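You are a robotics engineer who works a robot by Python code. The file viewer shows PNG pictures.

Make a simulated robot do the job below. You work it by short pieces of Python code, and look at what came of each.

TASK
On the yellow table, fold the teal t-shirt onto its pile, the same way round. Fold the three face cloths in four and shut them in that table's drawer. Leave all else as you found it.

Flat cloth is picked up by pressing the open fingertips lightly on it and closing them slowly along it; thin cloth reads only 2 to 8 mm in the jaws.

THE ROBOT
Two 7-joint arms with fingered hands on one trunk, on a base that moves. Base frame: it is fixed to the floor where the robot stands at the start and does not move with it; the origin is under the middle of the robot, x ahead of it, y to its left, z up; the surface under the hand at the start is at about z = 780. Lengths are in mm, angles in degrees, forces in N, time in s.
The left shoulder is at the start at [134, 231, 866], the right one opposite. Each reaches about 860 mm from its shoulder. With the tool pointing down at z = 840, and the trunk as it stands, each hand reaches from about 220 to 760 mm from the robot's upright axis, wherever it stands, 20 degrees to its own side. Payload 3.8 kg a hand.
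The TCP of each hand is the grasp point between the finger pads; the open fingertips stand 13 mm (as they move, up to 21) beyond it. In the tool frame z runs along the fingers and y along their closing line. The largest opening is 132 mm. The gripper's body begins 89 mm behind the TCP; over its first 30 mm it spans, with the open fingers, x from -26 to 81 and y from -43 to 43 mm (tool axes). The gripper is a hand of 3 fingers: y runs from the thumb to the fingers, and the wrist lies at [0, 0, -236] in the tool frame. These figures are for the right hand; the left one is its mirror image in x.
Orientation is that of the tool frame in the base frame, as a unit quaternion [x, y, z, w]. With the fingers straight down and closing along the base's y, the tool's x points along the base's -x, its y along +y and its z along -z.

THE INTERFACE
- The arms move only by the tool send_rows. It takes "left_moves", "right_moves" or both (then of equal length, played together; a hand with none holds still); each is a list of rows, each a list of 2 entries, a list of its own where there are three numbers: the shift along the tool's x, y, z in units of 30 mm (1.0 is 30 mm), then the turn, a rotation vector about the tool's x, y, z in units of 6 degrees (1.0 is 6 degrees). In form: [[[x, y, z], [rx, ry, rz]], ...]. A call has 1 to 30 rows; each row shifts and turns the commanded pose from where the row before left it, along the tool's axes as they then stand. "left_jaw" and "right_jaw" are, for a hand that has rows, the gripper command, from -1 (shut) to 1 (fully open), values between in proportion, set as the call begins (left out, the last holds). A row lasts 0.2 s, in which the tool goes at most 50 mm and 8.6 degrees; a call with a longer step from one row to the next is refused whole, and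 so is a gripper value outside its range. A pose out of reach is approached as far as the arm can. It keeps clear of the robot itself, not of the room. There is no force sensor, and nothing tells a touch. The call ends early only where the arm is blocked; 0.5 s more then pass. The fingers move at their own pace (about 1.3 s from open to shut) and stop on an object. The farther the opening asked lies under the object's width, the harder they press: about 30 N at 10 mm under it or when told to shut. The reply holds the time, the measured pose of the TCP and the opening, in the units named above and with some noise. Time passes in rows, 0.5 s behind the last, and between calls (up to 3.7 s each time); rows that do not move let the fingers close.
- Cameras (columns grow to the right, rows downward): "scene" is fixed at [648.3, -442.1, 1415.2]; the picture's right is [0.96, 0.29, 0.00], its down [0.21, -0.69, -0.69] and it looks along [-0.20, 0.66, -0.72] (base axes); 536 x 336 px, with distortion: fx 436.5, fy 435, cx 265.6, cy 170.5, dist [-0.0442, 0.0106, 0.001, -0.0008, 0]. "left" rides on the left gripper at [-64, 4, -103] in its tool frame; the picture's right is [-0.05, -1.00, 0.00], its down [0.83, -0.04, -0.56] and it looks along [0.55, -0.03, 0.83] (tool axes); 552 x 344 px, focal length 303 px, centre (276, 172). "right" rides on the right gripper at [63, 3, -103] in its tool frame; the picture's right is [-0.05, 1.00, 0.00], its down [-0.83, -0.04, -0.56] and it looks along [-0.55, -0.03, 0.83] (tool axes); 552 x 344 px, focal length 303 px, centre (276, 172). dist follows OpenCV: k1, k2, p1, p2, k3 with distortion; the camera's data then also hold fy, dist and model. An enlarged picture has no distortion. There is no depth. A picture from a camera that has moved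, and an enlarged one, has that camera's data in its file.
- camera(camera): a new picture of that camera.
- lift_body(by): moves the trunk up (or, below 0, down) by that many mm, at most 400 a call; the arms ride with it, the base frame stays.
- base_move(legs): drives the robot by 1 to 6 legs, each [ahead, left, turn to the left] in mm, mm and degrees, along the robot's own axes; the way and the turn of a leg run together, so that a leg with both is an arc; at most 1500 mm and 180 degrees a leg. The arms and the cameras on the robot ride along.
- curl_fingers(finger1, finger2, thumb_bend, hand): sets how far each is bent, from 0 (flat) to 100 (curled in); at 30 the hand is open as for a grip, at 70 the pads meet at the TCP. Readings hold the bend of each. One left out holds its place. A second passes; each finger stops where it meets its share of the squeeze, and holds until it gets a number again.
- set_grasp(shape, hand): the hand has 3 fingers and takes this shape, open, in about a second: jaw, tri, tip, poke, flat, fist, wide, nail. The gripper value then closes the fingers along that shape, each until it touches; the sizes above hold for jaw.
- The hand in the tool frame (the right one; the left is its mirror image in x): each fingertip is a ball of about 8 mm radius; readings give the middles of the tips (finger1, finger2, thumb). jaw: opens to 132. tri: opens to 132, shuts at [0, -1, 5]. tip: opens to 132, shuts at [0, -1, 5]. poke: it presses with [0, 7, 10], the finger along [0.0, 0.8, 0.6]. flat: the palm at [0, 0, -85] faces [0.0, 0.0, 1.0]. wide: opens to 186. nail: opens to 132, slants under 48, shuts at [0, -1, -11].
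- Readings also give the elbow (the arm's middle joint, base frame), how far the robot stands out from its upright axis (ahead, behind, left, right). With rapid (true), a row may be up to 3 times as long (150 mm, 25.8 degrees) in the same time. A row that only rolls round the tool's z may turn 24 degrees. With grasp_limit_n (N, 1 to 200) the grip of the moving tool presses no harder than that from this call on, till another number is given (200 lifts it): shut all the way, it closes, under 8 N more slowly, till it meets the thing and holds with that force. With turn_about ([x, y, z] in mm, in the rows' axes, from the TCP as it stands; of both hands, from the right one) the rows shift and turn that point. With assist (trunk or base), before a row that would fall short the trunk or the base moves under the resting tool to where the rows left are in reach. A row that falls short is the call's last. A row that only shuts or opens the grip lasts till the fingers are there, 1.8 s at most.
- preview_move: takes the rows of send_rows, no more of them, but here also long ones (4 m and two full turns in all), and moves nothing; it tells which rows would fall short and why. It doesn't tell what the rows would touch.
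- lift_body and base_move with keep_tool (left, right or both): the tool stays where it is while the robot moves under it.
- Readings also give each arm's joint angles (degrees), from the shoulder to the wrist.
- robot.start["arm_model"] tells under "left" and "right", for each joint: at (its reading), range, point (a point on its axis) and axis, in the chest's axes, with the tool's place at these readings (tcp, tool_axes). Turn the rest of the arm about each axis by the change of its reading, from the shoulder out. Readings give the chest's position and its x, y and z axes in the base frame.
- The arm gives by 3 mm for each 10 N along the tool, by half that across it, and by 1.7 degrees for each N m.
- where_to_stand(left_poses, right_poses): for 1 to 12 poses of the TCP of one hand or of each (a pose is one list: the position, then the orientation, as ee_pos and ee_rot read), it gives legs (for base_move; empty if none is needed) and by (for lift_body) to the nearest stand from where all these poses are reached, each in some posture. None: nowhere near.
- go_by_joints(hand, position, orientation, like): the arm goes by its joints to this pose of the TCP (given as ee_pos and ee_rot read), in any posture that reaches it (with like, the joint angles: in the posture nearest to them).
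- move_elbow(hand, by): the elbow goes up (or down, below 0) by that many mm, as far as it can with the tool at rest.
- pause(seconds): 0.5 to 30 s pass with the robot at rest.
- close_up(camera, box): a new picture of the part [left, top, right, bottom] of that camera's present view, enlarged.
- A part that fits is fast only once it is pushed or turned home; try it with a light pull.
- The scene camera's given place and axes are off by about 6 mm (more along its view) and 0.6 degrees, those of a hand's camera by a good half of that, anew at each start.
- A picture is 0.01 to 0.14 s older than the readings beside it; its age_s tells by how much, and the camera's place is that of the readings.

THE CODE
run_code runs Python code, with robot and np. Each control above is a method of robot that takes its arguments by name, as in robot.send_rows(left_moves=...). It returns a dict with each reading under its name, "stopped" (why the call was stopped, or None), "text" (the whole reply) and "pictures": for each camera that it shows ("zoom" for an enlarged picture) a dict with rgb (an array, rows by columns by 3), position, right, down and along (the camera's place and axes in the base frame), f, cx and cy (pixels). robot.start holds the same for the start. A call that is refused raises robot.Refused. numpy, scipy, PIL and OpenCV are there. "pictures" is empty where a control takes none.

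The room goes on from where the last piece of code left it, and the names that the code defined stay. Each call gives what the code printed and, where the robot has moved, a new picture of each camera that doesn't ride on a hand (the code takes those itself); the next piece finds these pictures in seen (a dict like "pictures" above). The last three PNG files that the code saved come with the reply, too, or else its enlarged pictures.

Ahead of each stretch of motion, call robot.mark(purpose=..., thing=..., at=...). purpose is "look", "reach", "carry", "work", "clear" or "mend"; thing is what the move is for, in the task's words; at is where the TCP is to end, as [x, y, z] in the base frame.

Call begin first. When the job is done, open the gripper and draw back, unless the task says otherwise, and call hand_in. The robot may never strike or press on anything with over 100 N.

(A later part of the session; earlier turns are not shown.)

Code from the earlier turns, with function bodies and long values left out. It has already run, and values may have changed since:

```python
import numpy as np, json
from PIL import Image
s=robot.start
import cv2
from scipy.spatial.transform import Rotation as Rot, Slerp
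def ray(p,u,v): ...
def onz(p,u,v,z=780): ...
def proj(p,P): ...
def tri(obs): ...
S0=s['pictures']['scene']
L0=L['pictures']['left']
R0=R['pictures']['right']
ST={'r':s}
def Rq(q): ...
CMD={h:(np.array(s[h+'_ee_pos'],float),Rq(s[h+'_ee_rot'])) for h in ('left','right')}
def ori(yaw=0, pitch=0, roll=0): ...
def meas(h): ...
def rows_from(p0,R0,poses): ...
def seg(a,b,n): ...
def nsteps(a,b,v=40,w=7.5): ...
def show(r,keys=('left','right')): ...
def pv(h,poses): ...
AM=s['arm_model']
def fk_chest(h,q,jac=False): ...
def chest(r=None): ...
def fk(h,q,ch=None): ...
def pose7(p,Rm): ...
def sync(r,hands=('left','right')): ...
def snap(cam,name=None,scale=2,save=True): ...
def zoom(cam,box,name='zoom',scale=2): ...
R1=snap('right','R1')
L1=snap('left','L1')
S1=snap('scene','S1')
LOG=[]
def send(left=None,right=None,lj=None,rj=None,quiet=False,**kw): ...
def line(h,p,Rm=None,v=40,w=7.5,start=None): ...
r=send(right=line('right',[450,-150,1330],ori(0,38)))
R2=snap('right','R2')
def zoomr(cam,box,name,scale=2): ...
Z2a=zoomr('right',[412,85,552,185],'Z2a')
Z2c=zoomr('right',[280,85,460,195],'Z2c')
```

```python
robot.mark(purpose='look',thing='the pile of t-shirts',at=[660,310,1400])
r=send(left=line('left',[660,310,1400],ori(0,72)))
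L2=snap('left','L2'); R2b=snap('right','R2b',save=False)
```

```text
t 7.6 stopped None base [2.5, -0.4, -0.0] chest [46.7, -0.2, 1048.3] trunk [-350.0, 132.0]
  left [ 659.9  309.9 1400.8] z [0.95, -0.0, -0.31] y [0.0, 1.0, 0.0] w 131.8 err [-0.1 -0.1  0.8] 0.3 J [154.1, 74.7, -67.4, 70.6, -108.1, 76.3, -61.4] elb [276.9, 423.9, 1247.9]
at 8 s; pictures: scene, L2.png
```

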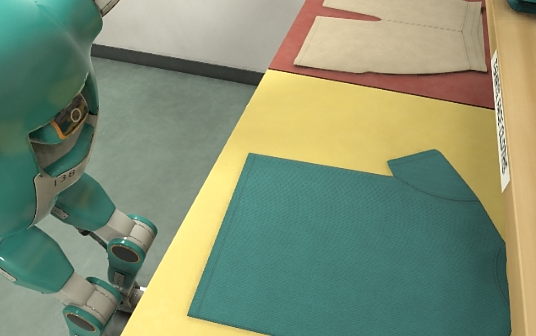

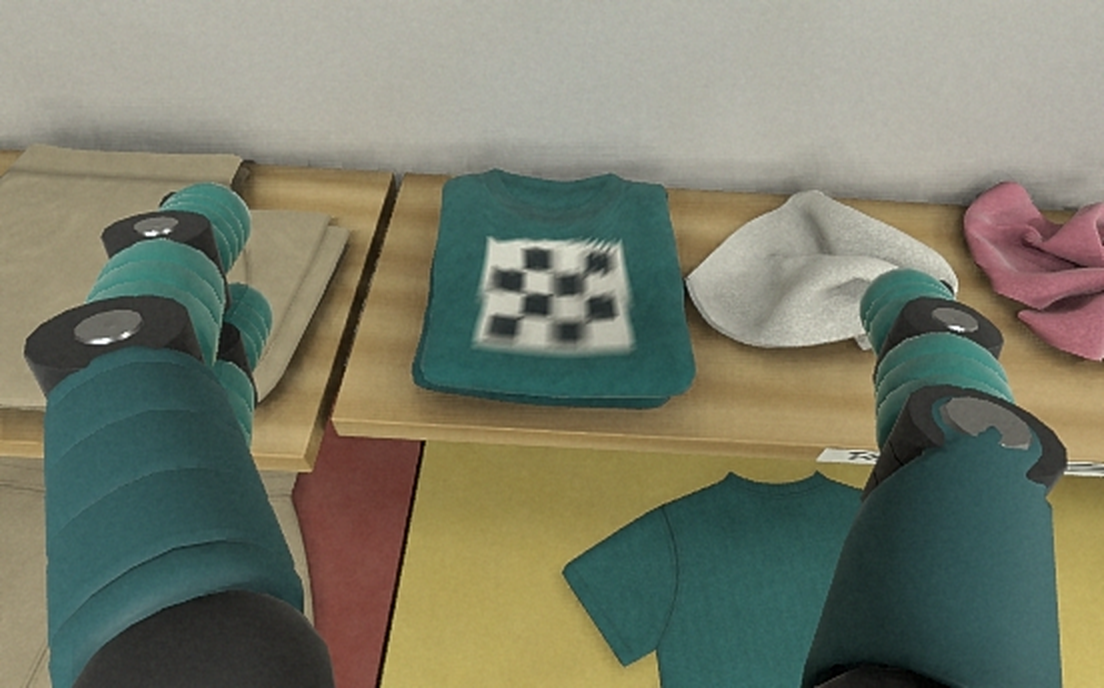

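```python
Za=zoom('left',[190,70,370,220],'Za'); Zb=zoom('left',[330,80,552,200],'Zb'); Zc=zoom('left',[260,215,460,344],'Zc')
print('label',tri([(S1,991/2,101/2),(L2,822/2,450/2),(R2,874/2,217/2)]))
print('neckR',tri([(R1,702/2,577/2),(R2,633/2,50/2),(L2,817/2,472/2)]))
print('neckL',tri([(R1,805/2,570/2),(R2,725/2,41/2),(L2,730/2,472/2)]))
print('slvL',tri([(S1,775/2,322/2),(L2,625/2,666/2)]),tri([(S1,874/2,298/2),(L2,562/2,571/2)]))
print('armpitL',tri([(S1,790/2,352/2),(L2,656/2,652/2)]))
for n,(u,v) in dict(shelfFL=(333,421),shelfF=(815,447),shelfBL=(404,174),shelfB=(940,203)).items(): print(n,onz(L2,u/2,v/2,1130))
```

```text
label (array([ 785.7,  110.3, 1127. ]), [2.7067961700317094, 1.9412461705542112, 3.2795197631055006])
neckR (array([937.3, -52.7, 792.5]), [6.147968215167353, 3.010137241415015, 3.638510425533766])
neckL (array([934. ,  60.3, 789.5]), [6.716506404912944, 3.104880494144606, 4.114927572428045])
slvL (array([702.2, 209.5, 812.4]), [3.381734667581488, 3.381734667581616]) (array([794.9, 274. , 813.3]), [3.099310534872534, 3.0993105348724055])
armpitL (array([718.7, 176. , 808.6]), [1.3225343809146501, 1.3225343809149448])
shelfFL [ 793.5  449.3 1130. ]
shelfF [ 786.7  118.3 1130. ]
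shelfBL [1067.8  446.1 1130. ]
shelfB [1062.   -76.5 1130. ]
at 8 s; pictures: Za.png, Zb.png, Zc.png
```

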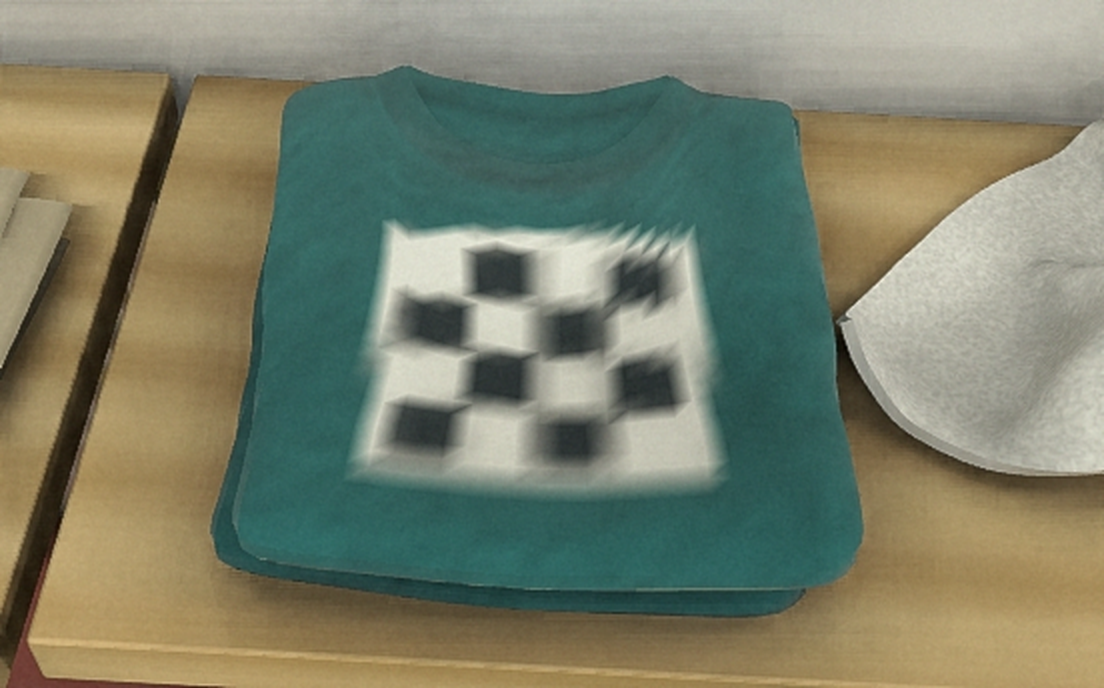

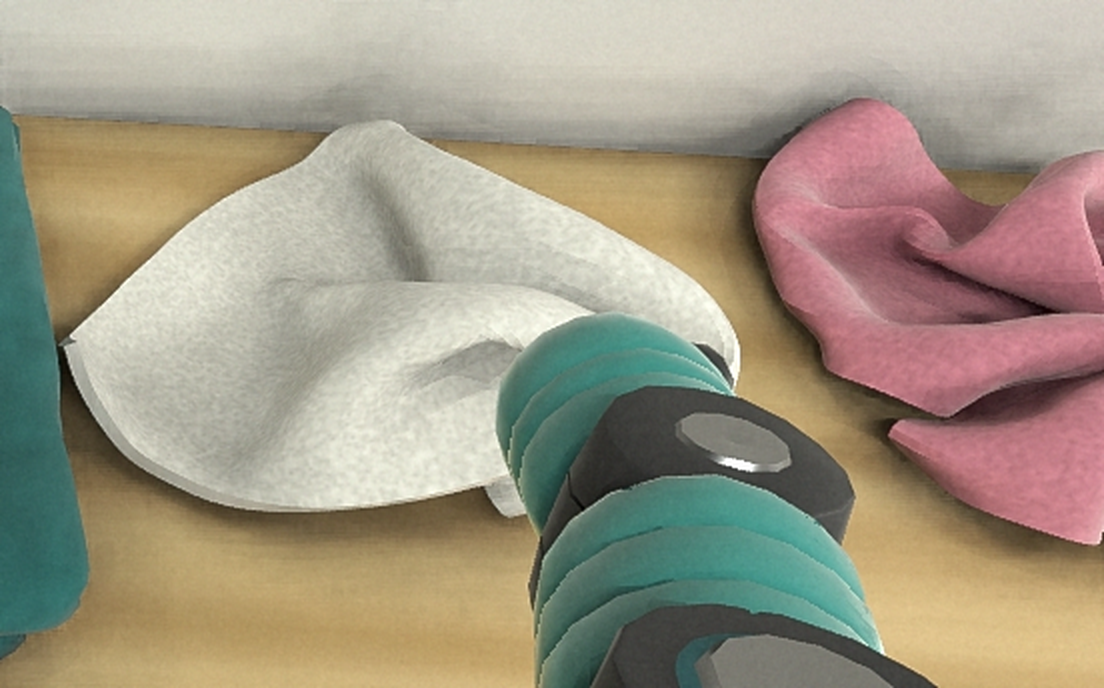

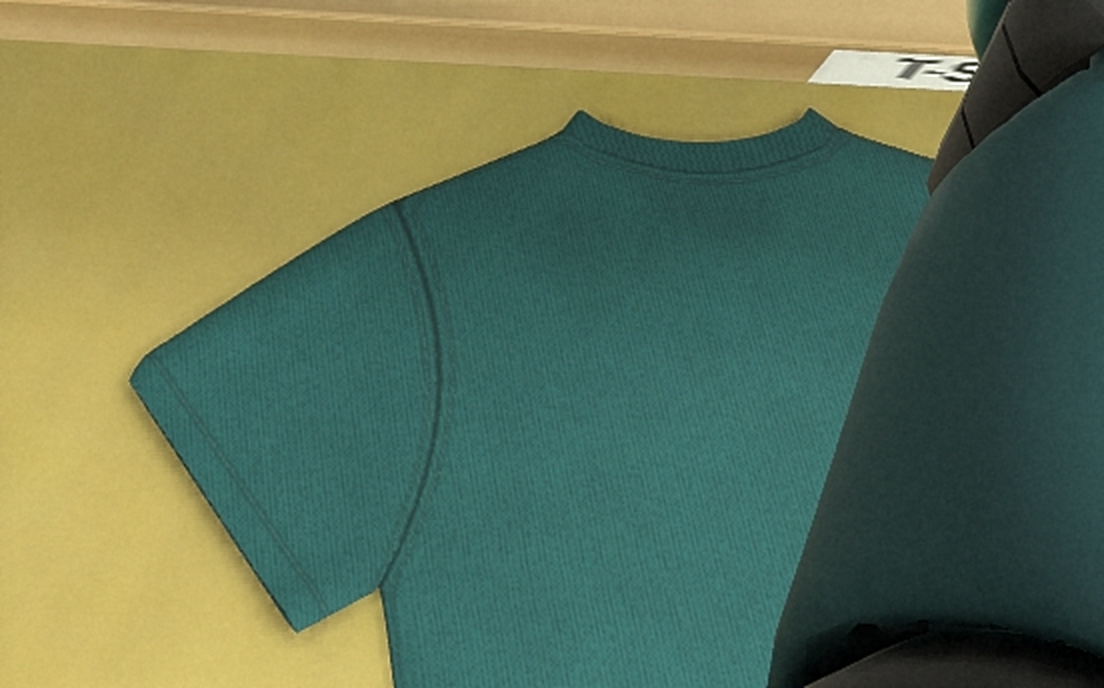

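```python
from PIL import ImageDraw
def ortho(pics,z,xr,yr,name='ortho',res=1.0,grid=50,marks=None,ret=False):
    # top view: up = +x, left = +y
    if not isinstance(pics,list): pics=[pics]
    xs=np.arange(xr[1],xr[0],-res); ys=np.arange(yr[1],yr[0],-res)
    X,Y=np.meshgrid(xs,ys,indexing='ij'); P=np.stack([X.ravel(),Y.ravel(),np.full(X.size,z)],1)
    outs=[]
    for p in pics:
        uv,d=proj(p,P); uv[d<10]=-100
        im=cv2.remap(p['rgb'],uv[:,0].reshape(X.shape).astype('f4'),uv[:,1].reshape(X.shape).astype('f4'),cv2.INTER_CUBIC)
        if ret: return im
        I=Image.fromarray(im); D=ImageDraw.Draw(I,'RGBA')
        for x in range(int(np.ceil(xr[0]/grid)*grid),xr[1],grid):
            v=(xr[1]-x)/res; D.line([(0,v),(I.width,v)],fill=(255,255,255,70)); D.text((2,v-11),str(x),fill=(255,0,0,255))
        for y in range(int(np.ceil(yr[0]/grid)*grid),yr[1],grid):
            u=(yr[1]-y)/res; D.line([(u,0),(u,I.height)],fill=(255,255,255,70)); D.text((u+2,2),str(y),fill=(255,0,0,255))
        for m in (marks or []):
            u=(yr[1]-m[1])/res; v=(xr[1]-m[0])/res; D.ellipse([u-4,v-4,u+4,v+4],outline=(255,0,255,255),width=2)
        outs.append(np.array(I))
    Image.fromarray(np.hstack(outs)).save(name+'.png')
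ortho([R1,S1],785,(340,1100),(-340,340),'o1',res=1.0)
ortho([L2],1172,(760,1100),(0,480),'o2',res=0.5)
print(tri([(Z2a,(1103-385)/2,(687-420)/2),(Za,850/2,575/2)]))
print('print corner',tri([(Z2a,(1103-165)/2,(687-190)/2),(Za,386/2,221/2)]))
```

```text
(array([ 811.3,  208.8, 1150.5]), [4.05902339912248, 4.059023399122557])
print corner (array([ 943.3,  355.8, 1165.2]), [2.120069282460349, 2.1200692824601])
at 8 s; pictures: o1.png, o2.png
```

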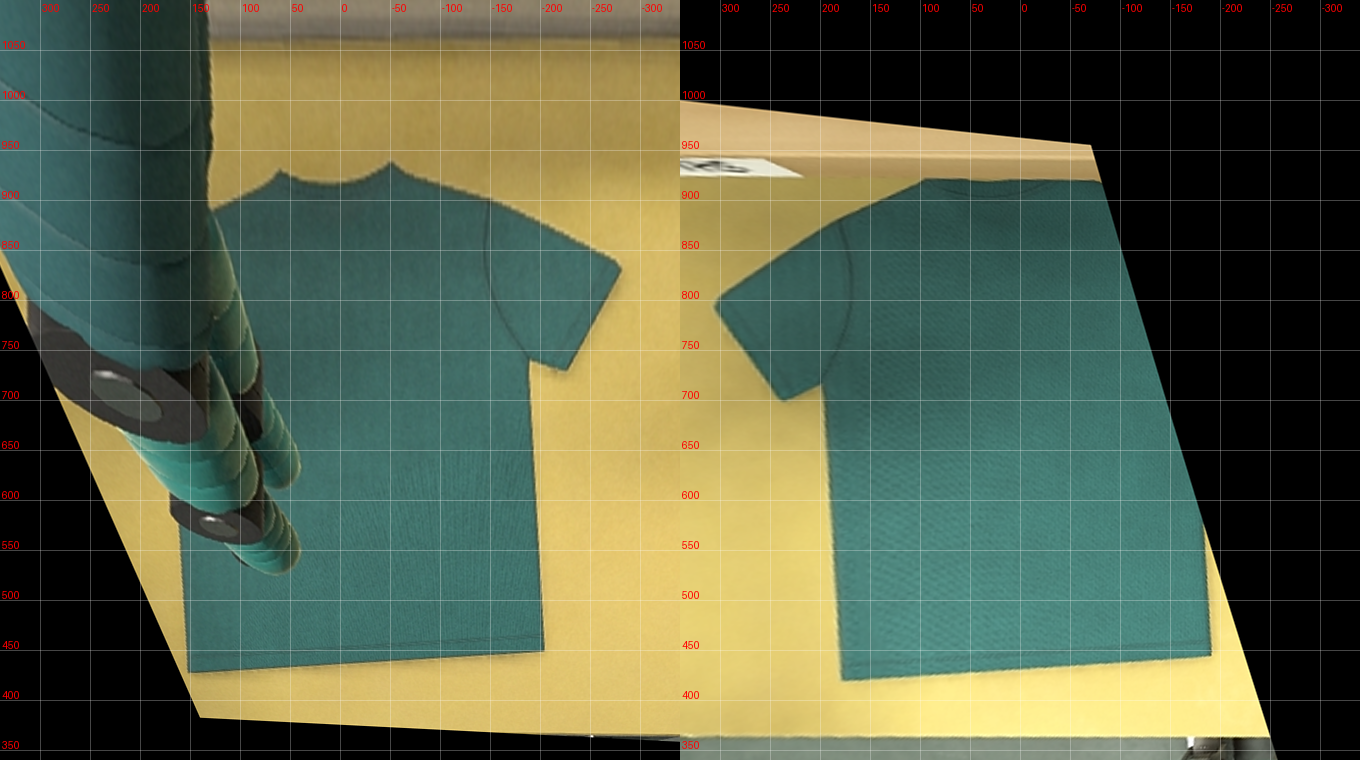

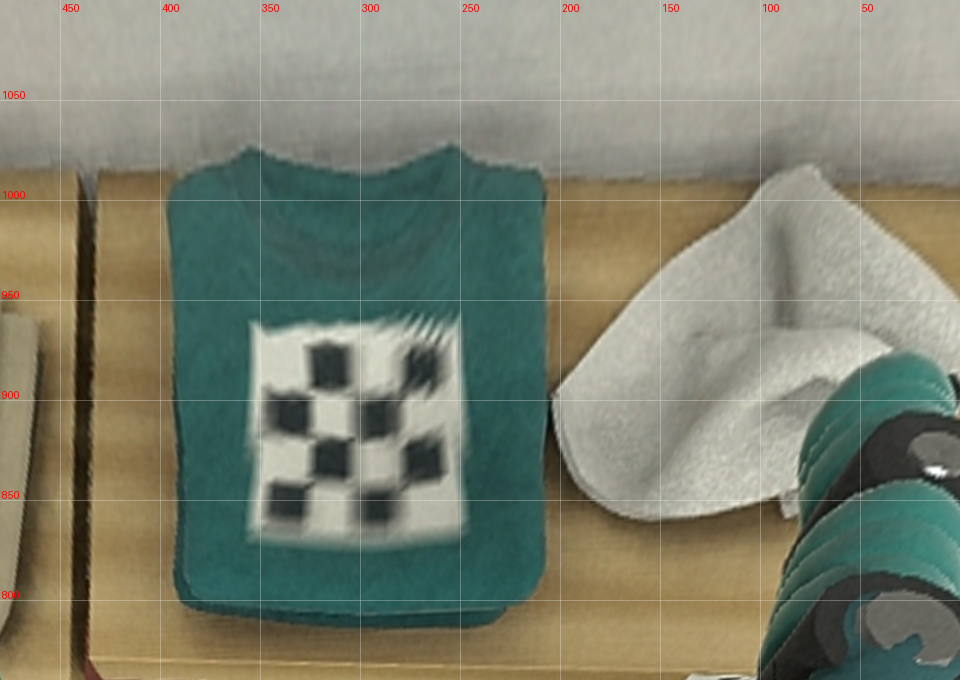

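```python
from scipy.optimize import least_squares
def adj(p,d):
    # d: 3 shift (camera axes) + 3 rotation deg (camera axes)
    A=np.array([p['right'],p['down'],p['along']],float).T
    q=dict(p); q['position']=np.array(p['position'])+A@d[:3]
    B=A@Rot.from_rotvec(np.radians(d[3:6])).as_matrix(); q['right'],q['down'],q['along']=B.T; return q
def rotp(U,V): return (1104-U,688-V)
VIEW={'S':(S0,'scene','S'),'L0':(L0,'left','L0'),'L1':(L1,'left','L1'),'L2':(L2,'left','L2'),'Zc':(Zc,'left','L2'),'Za':(Za,'left','L2'),'R0':(R0,'right','R0'),'R1':(R1,'right','R1'),'R2':(R2,'right','R2'),'Z2c':(Z2c,'right','R2'),'Z2a':(Z2a,'right','R2')}
OBS={'hemL':[('S',498,307),('L0',590,75),('L1',577,21),('R1',1090,80)],
'hemR':[('S',375,631),('R0',524,272),('R1',537,142)],
'armL':[('S',790,352),('Zc',380,586)],
'armR':[('R0',581,657),('R1',573,452)],
'slvR1':[('R0',526,650),('R1',531,447)],
'slvL1':[('S',775,322),('Zc',298,632)],
'slvL2':[('S',871,298),('Zc',130,380)],
'slvR2':[('R1',486,519)],
'shL':[('S',957,401),('Zc',396,200)],
'shR':[('R1',615,557),('R2',553,32)],
'neckR':[('R1',702,577),('R2',633,50),('Zc',810,108)],
'neckL':[('R1',805,570),('R2',725,41),('Zc',580,110)],
'tFL':[('S',537,139),('L1',149,77)],
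'tBR':[('R1',345,645),('R2',326,132)],
'tFR':[('R1',96,24)],'tBL':[('R2',981,100)],
'tF1':[('S',245,671)],'tF2':[('L0',0,166)],'tF3':[('L0',1102,234)],'tF4':[('L1',1102,141)],'tF5':[('R0',1102,25)],'tF6':[('R0',0,74)],
'tL1':[('S',988,218)],'tL2':[('L2',384,686)],
'labTL':[('S',991,101),('Z2c',*rotp(135,542)),('Zc',834,50)],
'labBL':[('S',981,125),('Z2c',*rotp(148,602)),('Zc',808,82)],
'labTR':[('S',1019,360),('Z2c',*rotp(1017,500))],
'labBR':[('S',1005,383),('Z2c',*rotp(1021,561))],
'print':[('Z2a',*rotp(165,190)),('Za',386,221)],
}
names=list(OBS); poses=['L0','L1','L2','R0','R1','R2']; cams=['scene','left','right']
X0=[]
for n in names:
    o=OBS[n]
    X0.append(onz(VIEW[o[0][0]][0],o[0][1]/2,o[0][2]/2,1120 if n.startswith('lab') else 1165 if n=='print' else 783))
def unpack(x):
    return dict(zip(cams,x[:18].reshape(3,6))),dict(zip(poses,x[18:54].reshape(6,6))),x[54:58],dict(zip(names,x[58:].reshape(-1,3)))
def res(x,verbose=False):
    C,Pp,(zt,dz,xf,sl),P=unpack(x); r=[]
    for n in names:
        for v,U,V in OBS[n]:
            p,c,k=VIEW[v]; d=C[c]+(Pp[k] if k in Pp else 0)
            e=proj(adj(p,d),P[n])[0][0]-[U/2,V/2]
            sg=0.7*max(1,0.5*p['f']/303 if v[0]=='Z' else 1); r+=list(e/sg)
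            if verbose and np.abs(e/sg).max()>1.5: print(n,v,e)
        if n[0]=='t':
            r.append((P[n][2]-zt)/0.3)
            if n.startswith('tF'): r.append((P[n][0]-xf-sl*P[n][1]/1000)/0.5)
        elif not n.startswith('lab') and n!='print': r.append((P[n][2]-zt-dz)/1.0)
    r+=[(P['tFL'][1]-P['tL1'][1])/2,(P['tFL'][1]-P['tL2'][1])/2,(P['tFL'][1]-P['tBL'][1])/2,(P['tFR'][1]-P['tBR'][1])/2,(P['tBL'][0]-P['tBR'][0])/3,(P['labTL'][2]-P['labTR'][2])/.5,(P['labBL'][2]-P['labBR'][2])/.5,(P['labTL'][0]-P['labBL'][0])/.5]
    r+=[(zt-780)/6,(dz-4)/2,sl/5]
    r+=list(C['scene']/[5,5,9,.5,.5,.5])
    for c in ('left','right'): r+=list(C[c]/[3,3,4,.4,.4,.4])
    for k in poses: r+=list(Pp[k]/[1.5,1.5,1.5,.2,.2,.2])
    return np.array(r)
x0=np.r_[np.zeros(54),780,4,366,0,np.ravel(X0)]
sol=least_squares(res,x0,loss='soft_l1'); res(sol.x,True)
CAL,Pp,g,PT=unpack(sol.x); np.set_printoptions(precision=2)
print(CAL,Pp,g,sol.cost); np.set_printoptions(precision=1)
for n in names: print(n,PT[n])
```

```text
shL S [1.1 0.4]
{'scene': array([-4.58,  0.88, -3.65, -0.65, -0.16,  0.15]), 'left': array([-2.92,  2.16, -4.05, -0.47, -0.58, -0.35]), 'right': array([-1.6 , -1.17, -4.83,  0.51,  0.52,  0.  ])} {'L0': array([ 0.53,  0.06, -0.06, -0.01,  0.04,  0.02]), 'L1': array([ 0.38, -0.47, -0.51,  0.1 ,  0.04, -0.05]), 'L2': array([-3.82,  0.98,  0.14, -0.28, -0.29, -0.04]), 'R0': array([-0.52,  0.1 ,  0.01, -0.05, -0.05, -0.01]), 'R1': array([-0.66,  0.25, -2.79, -0.01,  0.05, -0.18]), 'R2': array([ 0.86, -0.68,  1.08,  0.17,  0.08,  0.22])} [779.64   2.89 362.82   6.46] 26.414843079279287
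hemL [419.2 163.  782. ]
hemR [ 443.6 -201.5  782.8]
armL [714.5 185.5 782.3]
armR [ 736.6 -183.7  782.6]
slvR1 [ 727.7 -221.5  782.3]
slvL1 [696.4 219.8 783. ]
slvL2 [791.  288.  782.6]
slvR2 [ 827.7 -276.1  782.5]
shL [876.7 166.3 782.9]
shR [ 897.4 -141.1  782.4]
neckR [934.1 -41.5 782.3]
neckL [927.5  72.2 782.2]
tFL [365.9 470.4 779.6]
tBR [1060.1 -478.3  779.6]
tFR [ 359.8 -475.3  779.6]
tBL [1061.9  470.6  779.7]
tF1 [ 361.2 -259.   779.6]
tF2 [365.6 426.5 779.6]
tF3 [362.3 -87.2 779.6]
tF4 [ 361.2 -240.6  779.6]
tF5 [362.8  -2.3 779.6]
tF6 [ 360.3 -378.4  779.6]
tL1 [919.5 471.3 779.7]
tL2 [670.7 469.2 779.6]
labTL [ 783.5  118.3 1117.2]
labBL [ 783.4  118.3 1098.7]
labTR [ 782.6 -121.8 1117.3]
labBR [ 782.8 -121.4 1098.8]
print [ 938.6  369.8 1158.5]
at 8 s; pictures: none, as the robot has not moved
```

```python
def cal(p,cam): return adj(p,CAL[cam])
def ik(h,p,Rm,q0,ch=None,wq=0.02):
    rng=np.array(AM[h]['range']); ch=ch or chest(); q0=np.clip(np.array(q0,float),rng[:,0]+1,rng[:,1]-1); M=Rm.as_matrix()
    def f(q):
        P,A,_,_=fk(h,q,ch); return np.r_[P-p,Rot.from_matrix(M.T@A).as_rotvec(degrees=True)*4,(q-q0)*wq]
    so=least_squares(f,q0,bounds=(rng[:,0]+.5,rng[:,1]-.5)); return so.x,np.linalg.norm(so.fun[:6])
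def oriR(yaw=0,pitch=0,roll=0): return ori(yaw,pitch,roll)*Rot.from_euler('z',180,degrees=True)   # right hand, mirror of the left
def O(h,yaw=0,pitch=0,roll=0): return ori(yaw,pitch,roll) if h=='left' else oriR(yaw,pitch,roll)
qn=np.array(ST['r']['right_joint angles'])
for p,pit in (([560,-225,950],15),([600,-225,920],15),([630,-225,800],15)):
    q,e=ik('right',np.array(p),oriR(4,pit),[110,60,-60,80,-60,90,-40]); print(q,e,fk('right',q)[2][[1,3,5]].tolist())
q,e=ik('right',np.array([560,-225,950]),oriR(4,15),[110,60,-60,80,-60,90,-40])
for t in np.linspace(0,1,9):
    P,A,pts,_=fk('right',qn+(q-qn)*t); print(round(t,2),P,A[:,2].round(2).tolist(),pts[5])
_,_,pts,_=fk('right',q); print(np.linalg.norm(pts[3]-pts[1]),np.linalg.norm(pts[5]-pts[3]))
print('knee',tri([(cal(S1,'scene'),290/2,470/2),(cal(L1,'left'),595/2,243/2)]))
print('visor',tri([(cal(S1,'scene'),190/2,215/2),(cal(L1,'left'),795/2,465/2)]))
print('handle',tri([(cal(R0,'right'),391/2,45/2),(cal(L1,'left'),1033/2,135/2)]), onz(cal(L1,'left'),880/2,140/2,700),onz(cal(L1,'left'),1033/2,145/2,700),onz(cal(L1,'left'),950/2,148/2,700))
print(onz(cal(R0,'right'),391/2,45/2,700),onz(cal(R0,'right'),692/2,31/2,700))
```

```text
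[114.1  76.2 -62.7 105.2 -88.7  91.9 -37.8] 0.006234469658584129 [[93.77197810921986, -234.59710714018433, 1053.4732954843205], [318.72359521278145, -459.3038971393945, 1114.8850441175646], [498.95226369170666, -229.2730876900053, 1178.2662070705526]]
[112.9  71.9 -66.3  97.1 -92.   87.8 -42.3] 0.005424474501115051 [[93.73878844414891, -234.71284851336642, 1053.063442980306], [335.86981883970736, -443.9555344630995, 1102.6401383078069], [538.9562897886985, -229.2752022095518, 1148.2672949428206]]
[ 103.5   66.3  -72.3   91.2 -100.2   74.9  -43.6] 0.007114243108301497 [[93.17561142155563, -235.650781442311, 1049.9060899928993], [350.5578230332736, -432.168286150221, 1051.6975526156234], [568.9595501853595, -229.27575132699843, 1028.2688415143177]]
0.0 [ 449.4 -150.2 1329.9] [0.62, 0.0, -0.79] [ 303.5 -150.5 1515.8]
0.12 [ 562.3 -129.8 1387.5] [0.91, 0.11, -0.4] [ 347.1 -155.9 1481.7]
0.25 [ 616.  -114.  1463.7] [0.97, 0.21, 0.08] [ 385.6 -163.  1443.8]
0.38 [ 607.3  -76.1 1508.8] [0.8, 0.4, 0.45] [ 418.8 -171.6 1402.9]
0.5 [ 566.1  -16.9 1480. ] [0.51, 0.7, 0.51] [ 446.4 -181.3 1359.8]
0.62 [ 531.9   29.5 1366.2] [0.27, 0.94, 0.22] [ 468.1 -192.2 1315. ]
0.75 [ 527.1   17.7 1199.6] [0.18, 0.94, -0.3] [ 484.1 -204.  1269.4]
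0.88 [ 545.6  -74.5 1041.7] [0.22, 0.6, -0.77] [ 494.4 -216.4 1223.6]
1.0 [ 560. -225.  950.] [0.26, 0.02, -0.97] [ 499.  -229.3 1178.3]
323.83294208503446 299.02126689401337
knee (array([116. , 106.1, 444.7]), [13.312142549450988, 13.31214254945094])
visor (array([201.2,  14. , 970.8]), [5.5553437209348235, 5.555343720934898])
handle (array([ 354.6, -249.3,  710.2]), [13.041577314867043, 13.041577314866995]) [ 330.5 -115.2  700. ] [ 333.8 -252.4  700. ] [ 327.1 -180.   700. ]
[ 366.8 -259.5  700. ] [ 367.5 -122.1  700. ]
at 8 s; pictures: none, as the robot has not moved
```

```python
robot.mark(purpose='reach',thing="the t-shirt's right sleeve",at=[560,-225,950])
try:
    r=robot.go_by_joints(hand='right',position=[560,-225,950],orientation=oriR(4,15).as_quat().tolist(),like=[float(x) for x in q])
    sync(r,['right']); show(r)
except robot.Refused as e: print('refused',e)
```

```text
t 13.1 stopped None base [2.5, -0.4, -0.0] chest [46.4, 0.1, 1049.7] trunk [-350.0, 132.0]
  left [ 660.2  309.7 1400.4] z [0.95, 0.0, -0.31] y [0.0, 1.0, 0.0] w 131.8 err [ 0.2 -0.3  0.4] 0.2 J [152.6, 74.7, -65.4, 71.1, -109.1, 76.7, -61.2] elb [279.1, 424.0, 1245.9]
  right [ 560.2 -225.5  950. ] z [0.26, 0.02, -0.97] y [0.07, -1.0, -0.0] w 131.8 err [0. 0. 0.] 0.0 J [112.4, 75.9, -60.8, 105.3, -89.4, 92.5, -38.1] elb [318.9, -460.1, 1110.8]
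at 13 s; pictures: scene
```

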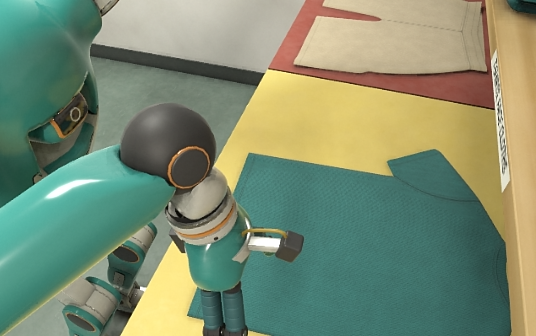

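```python
TH=3.96; SO=np.array([431.5,-19.3]); SU=np.array([np.cos(np.radians(TH)),np.sin(np.radians(TH))]); SV=np.array([-SU[1],SU[0]])
def sh(s_,t_,z): return np.r_[SO+SU*s_+SV*t_,z]
def pv2(left,right):
    a={}
    if left: a['left_moves']=rows_from(*CMD['left'],left)
    if right: a['right_moves']=rows_from(*CMD['right'],right)
    t=robot.preview_move(**a)['text']; return '\n'.join(l for l in t.split('\n') if 'fingertips' not in l)
for adv in (150,180,210):
    d=np.array([adv,0,0])
    Lp=[(np.array([430,150,1050.]),O('left',0,10)),(sh(28,-155,860)-d,O('left',4,0)),(sh(28,-155,800)-d,O('left',4,0)),(sh(28,-105,850)-d,O('left',4,0,-15)),(sh(28,-50,805)-d,O('left',4,0,-35))]
    Rp=[(sh(345,-235,900)-d,O('right',4,15)),(sh(345,-235,860)-d,O('right',4,15)),(sh(345,-235,800)-d,O('right',4,15)),(sh(345,-105,900)-d,O('right',4,30,-10)),(sh(345,25,805)-d,O('right',4,25,-20))]
    print(adv,pv2(Lp,Rp))
```

```text
150 every row is in reach
180 every row is in reach
210 left hand would fall short: row 5 (row 5: joint 4 at its end (1 is at the shoulder); short by 16.0 mm and 4.0 degrees; the last pose is in reach with the trunk moved by 50.0 mm; with assist the robot looks for a place from which the rows are in reach)
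at 13 s; pictures: scene
```

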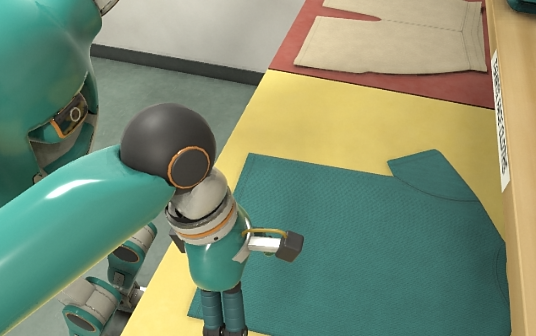

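```python
from scipy.interpolate import PchipInterpolator, CubicSpline
from scipy.spatial.transform import RotationSpline
def jaw(w): return float(np.clip(w/66.0-1,-1,1))
def dense(start,wps,N=400):
    W=[start]+[(np.array(p,float),Rm) for p,Rm in wps]
    d=[max(np.linalg.norm(W[i+1][0]-W[i][0]),(W[i][1].inv()*W[i+1][1]).magnitude()*57.3*4,1e-3) for i in range(len(W)-1)]
    T=np.r_[0,np.cumsum(d)]; T/=T[-1]; return W,T
def path(starts,wpss,v=40,w=7.5,n=None,ease=True):
    # several hands, same number of waypoints, shared timing; smooth monotone curves through the waypoints
    Ws=[[st]+[(np.array(p,float),Rm) for p,Rm in wps] for st,wps in zip(starts,wpss)]
    K=len(Ws[0])
    d=[max(max(np.linalg.norm(W[i+1][0]-W[i][0])/v,(W[i][1].inv()*W[i+1][1]).magnitude()*57.3/w,1e-3) for W in Ws) for i in range(K-1)]
    T=np.r_[0,np.cumsum(d)]; tt=np.linspace(0,T[-1],600)
    F=[(PchipInterpolator(T,np.array([x[0] for x in W])),Slerp(T,Rot.concatenate([x[1] for x in W]))) for W in Ws]
    c=np.max([np.maximum(np.linalg.norm(np.diff(f(tt),axis=0),axis=1)/v,(g(tt[:-1]).inv()*g(tt[1:])).magnitude()*57.3/w) for f,g in F],0)
    c=np.r_[0,np.cumsum(c+1e-9)]
    if n is None: n=max(1,int(np.ceil(c[-1]+(1 if ease and c[-1]>2 else 0)-1e-4)))
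    wt=np.ones(n)
    if ease and n>3: wt[0]=wt[-1]=0.5
    ts=np.interp(np.cumsum(wt)/wt.sum()*c[-1],c,tt); ts[-1]=T[-1]
    return [[(f(t),g(t)) for t in ts] for f,g in F]
def move(left=None,right=None,lw=None,rw=None,v=40,w=7.5,check=True,dry=False,n=None,ease=True,quiet=False,**kw):
    hs=[h for h,x in (('left',left),('right',right)) if x is not None]
    P=dict(zip(hs,path([CMD[h] for h in hs],[x for x in (left,right) if x is not None],v,w,n,ease)))
    N=len(P[hs[0]])
    if check or dry:
        k=int(np.ceil(N/30)); sub={h:(P[h][k-1::k]+([P[h][-1]] if N%k else []))[-30:] for h in hs}
        t=pv2(sub.get('left'),sub.get('right'))
        if dry or 'every row is in reach' not in t or 'short' in t:
            print('PREVIEW',N,'rows:',t)
            if dry: return None
            raise RuntimeError('not moved')
    for i in range(0,N,30):
        r=send(P['left'][i:i+30] if 'left' in P else None,P['right'][i:i+30] if 'right' in P else None,None if lw is None else jaw(lw),None if rw is None else jaw(rw),quiet=quiet or i+30<N,**kw)
        if r['stopped']: raise RuntimeError('stopped')
    return r
def base(legs,**kw):
    r=robot.base_move(legs=legs,**kw); sync(r); show(r); print('stands out',r['stands out']); return r
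d=np.array([165,0,0])
robot.mark(purpose='reach',thing="the t-shirt's right hem corner and sleeve",at=sh(28,-160,860).tolist())
move(left=[([430,130,1080],O('left',0,20)),(sh(28,-160,860)-d,O('left',4,0))],right=[([575,-228,925],O('right',4,15)),(sh(345,-238,860)-d,O('right',4,15))],lw=44,rw=44,v=45)
base([[165,0,0]])
print(ST['r']['left_fingertips'],ST['r']['right_fingertips'],ST['r']['left_bend'])
La=snap('left','La'); Ra=snap('right','Ra')
```

```text
t 17.7 stopped None base [2.5, -0.4, -0.0] chest [46.6, 0.1, 1048.6] trunk [-350.0, 132.0]
  left [ 305.7 -177.2  859.2] z [0.0, 0.0, -1.0] y [-0.07, 1.0, 0.0] w 44.9 err [ 0.2 -0.2 -0.8] 0.4 J [136.8, 12.1, -81.8, 94.9, -76.1, 80.6, 24.9] elb [381.9, 108.0, 1137.9]
  right [ 626.6 -233.   859.4] z [0.26, 0.02, -0.97] y [0.07, -1.0, -0.0] w 44.1 err [-0.5 -0.1 -0.6] 0.3 J [105.0, 68.4, -64.9, 92.0, -97.8, 82.9, -45.6] elb [345.2, -439.1, 1066.0]
t 19.4 stopped None base [160.2, -1.2, -0.4] chest [210.6, -0.3, 1048.7] trunk [-349.0, 132.0]
  left [ 469.3 -177.8  859.3] z [0.0, 0.0, -1.0] y [-0.07, 1.0, 0.0] w 44.9 err [0. 0. 0.] 0.0 J [136.8, 12.2, -81.8, 95.0, -76.2, 80.5, 24.9] elb [545.0, 107.1, 1139.0]
  right [ 789.6 -234.5  859.5] z [0.26, 0.02, -0.97] y [0.06, -1.0, 0.0] w 44.1 err [0. 0. 0.] 0.0 J [105.1, 68.3, -64.9, 92.0, -97.8, 83.2, -45.6] elb [507.9, -439.0, 1066.1]
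stands out [680.0, 280.0, 310.0, 510.0]
[[-12.1, 30.4, 4.2], [11.8, 30.1, 4.9], [-0.8, -31.1, 3.8]] [[12.3, 29.2, 5.3], [-11.8, 29.0, 4.5], [0.0, -30.5, 4.2]] [57.0, 57.0, 56.0]
at 19 s; pictures: scene, La.png, Ra.png
```

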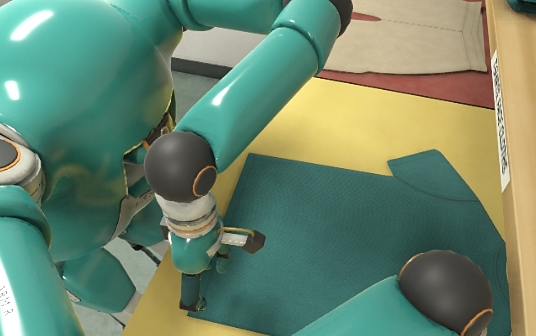

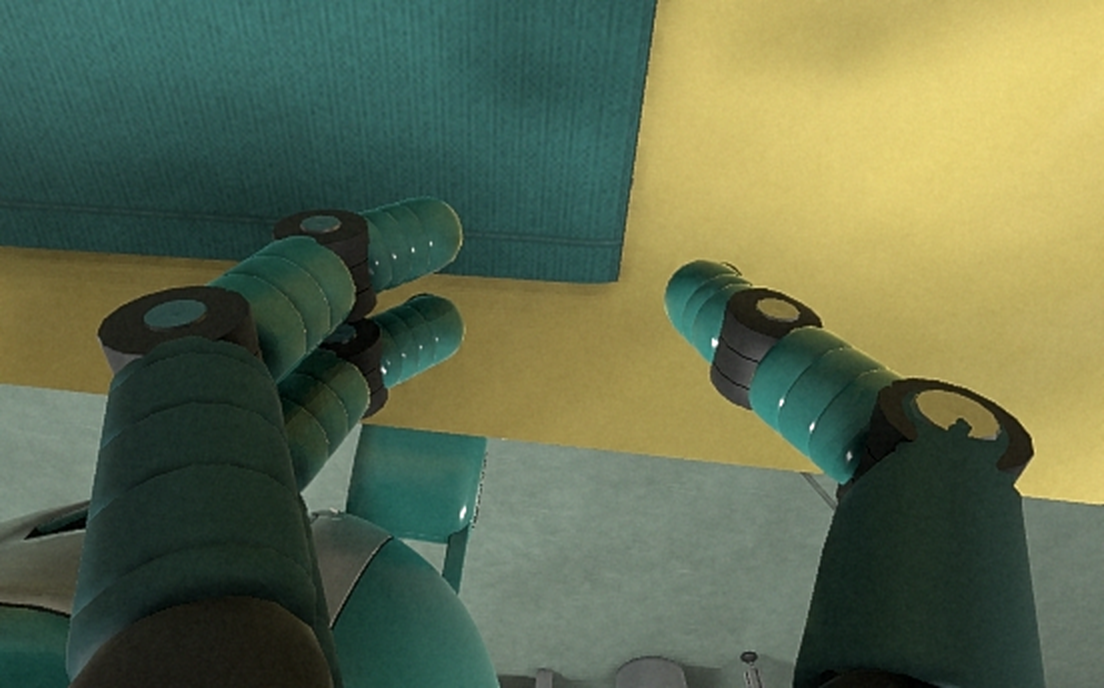

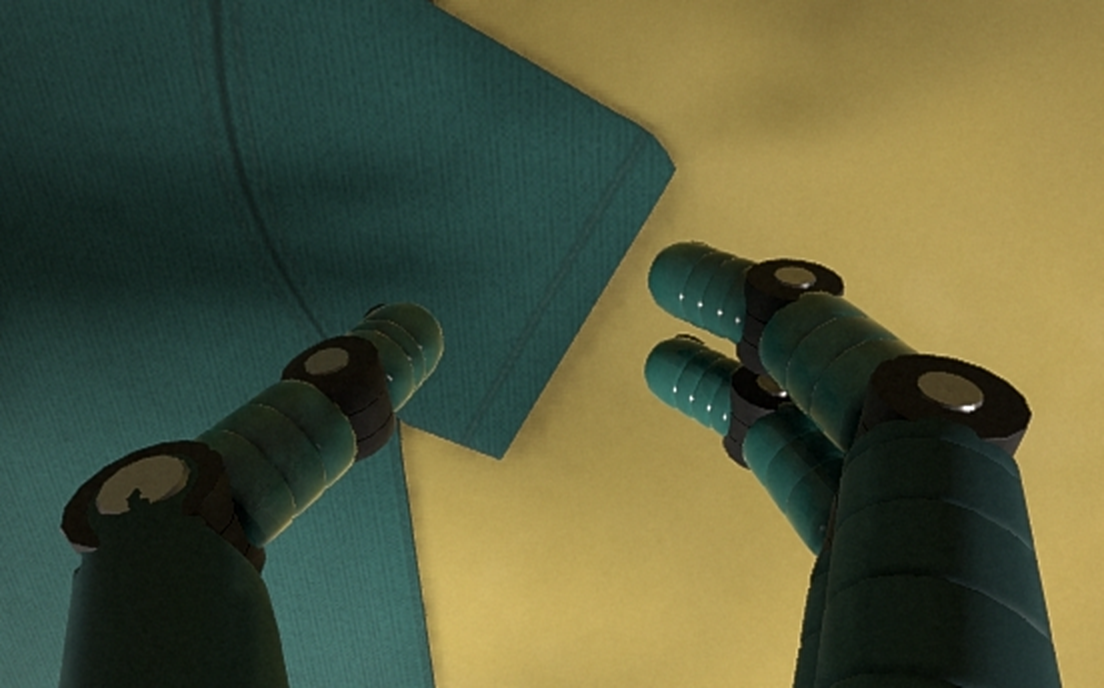

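```python
def W(p,cam,U,V,z): return onz(cal(p,cam),U/2,V/2,z)
for n,p,c,pts in (('La',La,'left',[(617,282),(657,0),(0,246),(0,384),(1103,505)]),('Ra',Ra,'right',[(501,459),(675,168),(647,129),(399,418),(434,3)])):
    for U,V in pts: print(n,(U,V),W(p,c,U,V,782), onz(p,U/2,V/2,782))
def tips(h,pose=None):
    p,Rm=pose or meas(h); return p+Rm.apply(np.array(ST['r'][h+'_fingertips']))
print(tips('left'),tips('right'))
print(proj(cal(La,'left'),tips('left'))[0]*2, proj(La,tips('left'))[0]*2)
print(proj(cal(Ra,'right'),tips('right'))[0]*2, proj(Ra,tips('right'))[0]*2)
```

```text
La (617, 282) [ 437.2 -198.6  782. ] [ 441.5 -202.6  782. ]
La (657, 0) [ 521.9 -193.8  782. ] [ 523.8 -198.   782. ]
La (0, 246) [423.9   9.3 782. ] [429.8  -2.6 782. ]
La (0, 384) [361.8  32.2 782. ] [370.9  18.5 782. ]
La (1103, 505) [ 355.5 -431.   782. ] [ 360.6 -431.1  782. ]
Ra (501, 459) [ 716.2 -217.9  782. ] [ 713.6 -217.8  782. ]
Ra (675, 168) [ 820.  -273.4  782. ] [ 815.7 -272.4  782. ]
Ra (647, 129) [ 831.4 -263.8  782. ] [ 826.8 -263.1  782. ]
Ra (399, 418) [ 732.1 -181.4  782. ] [ 729.2 -181.8  782. ]
Ra (434, 3) [ 864.7 -199.8  782. ] [ 859.6 -200.5  782. ]
[[ 479.2 -146.6  855.2]
 [ 455.4 -148.6  854.4]
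 [ 472.4 -208.8  855.4]] [[ 804.7 -262.8  857.6]
 [ 781.3 -264.1  852.1]
 [ 788.7 -204.   855.4]]
[[427.  241.4]
 [435.9 338.6]
 [720.8 306. ]] [[400.5 254.8]
 [412.2 354.3]
 [704.9 319.5]]
[[686.6 260.1]
 [678.3 359.6]
 [404.5 327.1]] [[690.2 244.7]
 [681.5 349.2]
 [397.1 315.2]]
at 19 s; pictures: none, as the robot has not moved
```

```python
VIEW.update({'La':(La,'left','La'),'Ra':(Ra,'right','Ra')})
OBS['hemR'].append(('La',617,282)); OBS['slvR1'].append(('Ra',501,459)); OBS['slvR2'].append(('Ra',675,168)); OBS['armR'].append(('Ra',399,418))
OBS['tF7']=[('La',0,384)]; OBS['tF8']=[('La',1103,505)]
def tipsw(r,h): return np.array(r[h+'_ee_pos'])+Rq(r[h+'_ee_rot']).apply(np.array(r[h+'_fingertips']))
TIP=[(La,'left',tips('left'),[(430,231),(437,323),(697,291)]),(Ra,'right',tips('right'),[(682,275),(674,368),(412,335)]),
     (L0,'left',tipsw(s,'left'),[(213,219),(240,316),(895,303)]),(R0,'right',tipsw(s,'right'),[(903,267),(874,360),(211,345)])]
names=list(OBS); poses=['L0','L1','L2','R0','R1','R2','La','Ra']
def unpack(x):
    k=18+6*len(poses)
    return dict(zip(cams,x[:18].reshape(3,6))),dict(zip(poses,x[18:k].reshape(-1,6))),x[k:k+4],dict(zip(names,x[k+4:].reshape(-1,3)))
def res2(x,verbose=False):
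    r=list(res(x,verbose)); C=unpack(x)[0]
    for p,c,T,uv in TIP:
        e=proj(adj(p,C[c]),T)[0]-np.array(uv)/2; r+=list(e.ravel()/2.0)
        if verbose: print(c,e.tolist())
    return np.array(r)
X0=[PT[n] if n in PT else onz(La,OBS[n][0][1]/2,OBS[n][0][2]/2,780) for n in names]
x0=np.r_[np.zeros(18+6*len(poses)),780,4,366,0,np.ravel(X0)]
sol=least_squares(res2,x0,loss='soft_l1'); res2(sol.x,True)
CAL,Pp,g,PT=unpack(sol.x); np.set_printoptions(precision=2)
print(CAL,Pp,g,sol.cost); np.set_printoptions(precision=1)
for n in names: print(n,PT[n])
for n,p,c,pts in (('La',La,'left',[(617,282),(657,0)]),('Ra',Ra,'right',[(501,459),(675,168),(399,418)])):
    for U,V in pts: print(n,(U,V),W(p,c,U,V,782))
```

```text
shL S [1.2 0.3]
left [[-4.071901371210629, -0.1384979465492222], [-3.069510439334806, 0.9084390633333328], [2.9606128718953073, 1.1529599238834578]]
right [[-2.5391733243042154, -1.1442047979736287], [-2.18441926682101, -0.1718838078073759], [-3.4647202207449936, 0.7672246430067275]]
left [[1.495069888528434, -1.187013100119998], [0.2796142036539777, -1.1717302127193818], [1.6083264894303966, 0.0015900360802163505]]
right [[3.077232856142359, -0.2410139079692044], [2.3903302241749884, -1.3678188735456729], [3.7708067006043677, 0.24656252267760692]]
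{'scene': array([-8.49, -1.35, -1.94, -0.53, -0.13,  0.13]), 'left': array([-0.59,  4.99, -9.99, -0.61, -0.56, -0.4 ]), 'right': array([-0.75, -3.52, -9.59,  0.33,  0.57, -0.02])} {'L0': array([ 0.06,  1.79,  0.49, -0.13, -0.01,  0.05]), 'L1': array([ 0.13,  0.31,  0.02, -0.04,  0.01, -0.02]), 'L2': array([-6.8 ,  1.04,  0.42, -0.05, -0.21, -0.03]), 'R0': array([-0.64,  1.11,  0.54, -0.09, -0.06,  0.02]), 'R1': array([-0.6 ,  0.33, -1.25, -0.01, -0.01, -0.11]), 'R2': array([ 0.33, -0.06,  1.41,  0.09,  0.05,  0.26]), 'La': array([-0.06, -1.68,  0.09,  0.11, -0.02, -0.19]), 'Ra': array([ 0.38,  0.28, -0.07, -0.02,  0.02, -0.01])} [784.73   3.05 359.97   6.52] 43.298656591375476
hemL [416.8 161.1 787.5]
hemR [ 440.  -200.4  788.1]
armL [709.4 185.1 787.4]
armR [ 735.  -182.9  786.6]
slvR1 [ 720.6 -219.7  788.7]
slvL1 [691.4 219.5 788.2]
slvL2 [785.7 287.4 787.8]
slvR2 [ 823.  -274.5  787.7]
shL [871.1 165.9 788.1]
shR [ 892.4 -140.5  787.7]
neckR [928.6 -41.5 787.7]
neckL [922.1  71.9 787.5]
tFL [363.1 469.5 784.7]
tBR [1055.2 -476.4  784.7]
tFR [ 357.  -471.7  784.7]
tBL [1057.5  469.5  784.7]
tF1 [ 358.4 -257.3  784.7]
tF2 [362.7 426.9 784.7]
tF3 [359.4 -91.4 784.7]
tF4 [ 358.3 -244.5  784.7]
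tF5 [359.9  -3.  784.7]
tF6 [ 357.4 -375.4  784.7]
tL1 [913.8 470.3 784.8]
tL2 [665.8 468.  784.7]
labTL [ 778.4  118.  1119.9]
labBL [ 778.3  117.9 1101.5]
labTR [ 777.3 -121.3 1120. ]
labBR [ 777.5 -120.9 1101.6]
print [ 934.   369.7 1161.1]
tF7 [360.2  33.7 784.7]
tF8 [ 357.  -436.2  784.8]
La (617, 282) [ 434.5 -202.1  782. ]
La (657, 0) [ 522.2 -197.   782. ]
Ra (501, 459) [ 717.1 -218.6  782. ]
Ra (675, 168) [ 823.1 -275.1  782. ]
Ra (399, 418) [ 733.3 -181.4  782. ]
at 19 s; pictures: none, as the robot has not moved
```

```python
CAL1={'scene': np.array([-4.58,0.88,-3.65,-0.65,-0.16,0.15]),'left':np.array([-2.92,2.16,-4.05,-0.47,-0.58,-0.35]),'right':np.array([-1.6,-1.17,-4.83,0.51,0.52,0.])}
CAL2=CAL; CAL={k:(CAL1[k]+CAL2[k])/2 for k in CAL1}
def boxdist(P,lo,hi): return np.linalg.norm(np.maximum(0,np.maximum(np.array(lo)-P,P-np.array(hi))),axis=-1)
def shelfclear(h,p,Rm):
    sx=-1 if h=='left' else 1
    pts=[([0,0,-236],48),([0,0,-180],45),([0,0,-120],48),([sx*72,0,-112],26),([-sx*40,0,-120],25),([0,40,-60],22),([0,-40,-60],22)]
    return min(boxdist(p+Rm.apply(c),[777,-1500,1096],[1100,1500,1124])-r for c,r in pts)
gl=np.array([464,-181.5,800.]); gr=np.array([789,-228.5,800.])
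print([round(shelfclear('right',*q_),0) for q_ in [CMD['right']]+line('right',gr,O('right',4,10,-2),v=15)])
move(left=[(gl,O('left',4,0))],right=[(gr,O('right',4,10,-2))],v=25)
def fing(h): return ST['r'][h+'_fingertips'],ST['r'][h+'_bend']
print(fing('left'),fing('right'))
for z in (796,793):
    gl[2]=z;gr[2]=z
    send(left=[(gl.copy(),CMD['left'][1])],right=[(gr.copy(),CMD['right'][1])]); print(fing('left'),fing('right'))
Lb=snap('left','Lb'); Rb=snap('right','Rb')
```

```text
[np.float64(1.0), np.float64(1.0), np.float64(5.0), np.float64(12.0), np.float64(22.0)]
t 20.7 stopped None base [160.7, -1.1, -0.4] chest [210.6, -0.2, 1048.7] trunk [-349.0, 132.0]
  left [ 463.5 -181.2  799.7] z [0.0, 0.0, -1.0] y [-0.07, 1.0, 0.0] w 44.9 err [-0.5  0.3 -0.3] 0.3 J [132.2, 8.9, -86.9, 95.1, -81.8, 75.9, 27.0] elb [548.0, 96.7, 1105.0]
  right [ 788.8 -228.4  799.7] z [0.18, -0.03, -0.98] y [0.07, -1.0, 0.04] w 44.1 err [-0.2  0.1 -0.3] 0.3 J [102.0, 62.9, -68.0, 87.0, -99.9, 82.7, -46.3] elb [522.9, -420.1, 1041.0]
([[-12.1, 30.4, 4.2], [11.8, 30.1, 4.9], [-0.8, -31.1, 3.8]], [57.0, 57.0, 56.0]) ([[12.3, 29.2, 5.3], [-12.1, 29.9, 5.5], [0.0, -30.5, 4.2]], [57.0, 57.0, 57.0])
t 21.2 stopped None base [160.7, -1.2, -0.4] chest [210.7, -0.4, 1048.7] trunk [-349.0, 132.0]
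  left [ 464.3 -181.8  795.6] z [0.0, 0.0, -1.0] y [-0.07, 1.0, 0.0] w 44.9 err [ 0.3 -0.3 -0.4] 0.3 J [131.9, 8.7, -87.3, 94.8, -82.2, 75.6, 26.8] elb [548.1, 96.1, 1103.0]
  right [ 788.6 -228.6  796.2] z [0.18, -0.02, -0.98] y [0.07, -1.0, 0.03] w 44.1 err [-0.4 -0.1  0.2] 0.2 J [101.7, 62.8, -68.0, 86.9, -100.1, 82.3, -46.3] elb [522.1, -420.1, 1039.1]
([[-12.1, 30.4, 4.2], [11.8, 30.1, 4.9], [-0.8, -31.1, 3.8]], [57.0, 57.0, 56.0]) ([[12.3, 29.2, 5.3], [-12.1, 29.9, 5.5], [0.0, -30.5, 4.2]], [57.0, 57.0, 57.0])
t 21.7 stopped None base [160.7, -1.2, -0.4] chest [210.3, -0.2, 1048.8] trunk [-349.0, 132.0]
  left [ 464.3 -181.6  794.3] z [0.0, 0.0, -1.0] y [-0.07, 1.0, 0.0] w 44.9 err [ 0.3 -0.1  1.3] 0.3 J [131.7, 8.6, -87.4, 94.8, -82.4, 75.5, 26.9] elb [547.9, 95.8, 1102.0]
  right [ 788.5 -228.4  794.7] z [0.18, -0.02, -0.98] y [0.07, -1.0, 0.03] w 44.1 err [-0.5  0.1  1.7] 0.2 J [101.5, 62.7, -68.1, 86.9, -100.2, 82.0, -46.3] elb [522.0, -420.1, 1038.1]
([[-12.1, 30.4, 4.2], [11.8, 30.1, 4.9], [-0.8, -31.1, 3.8]], [57.0, 57.0, 56.0]) ([[12.3, 29.2, 5.3], [-12.1, 29.9, 5.5], [0.0, -30.5, 4.2]], [57.0, 57.0, 57.0])
at 22 s; pictures: scene, Lb.png, Rb.png
```

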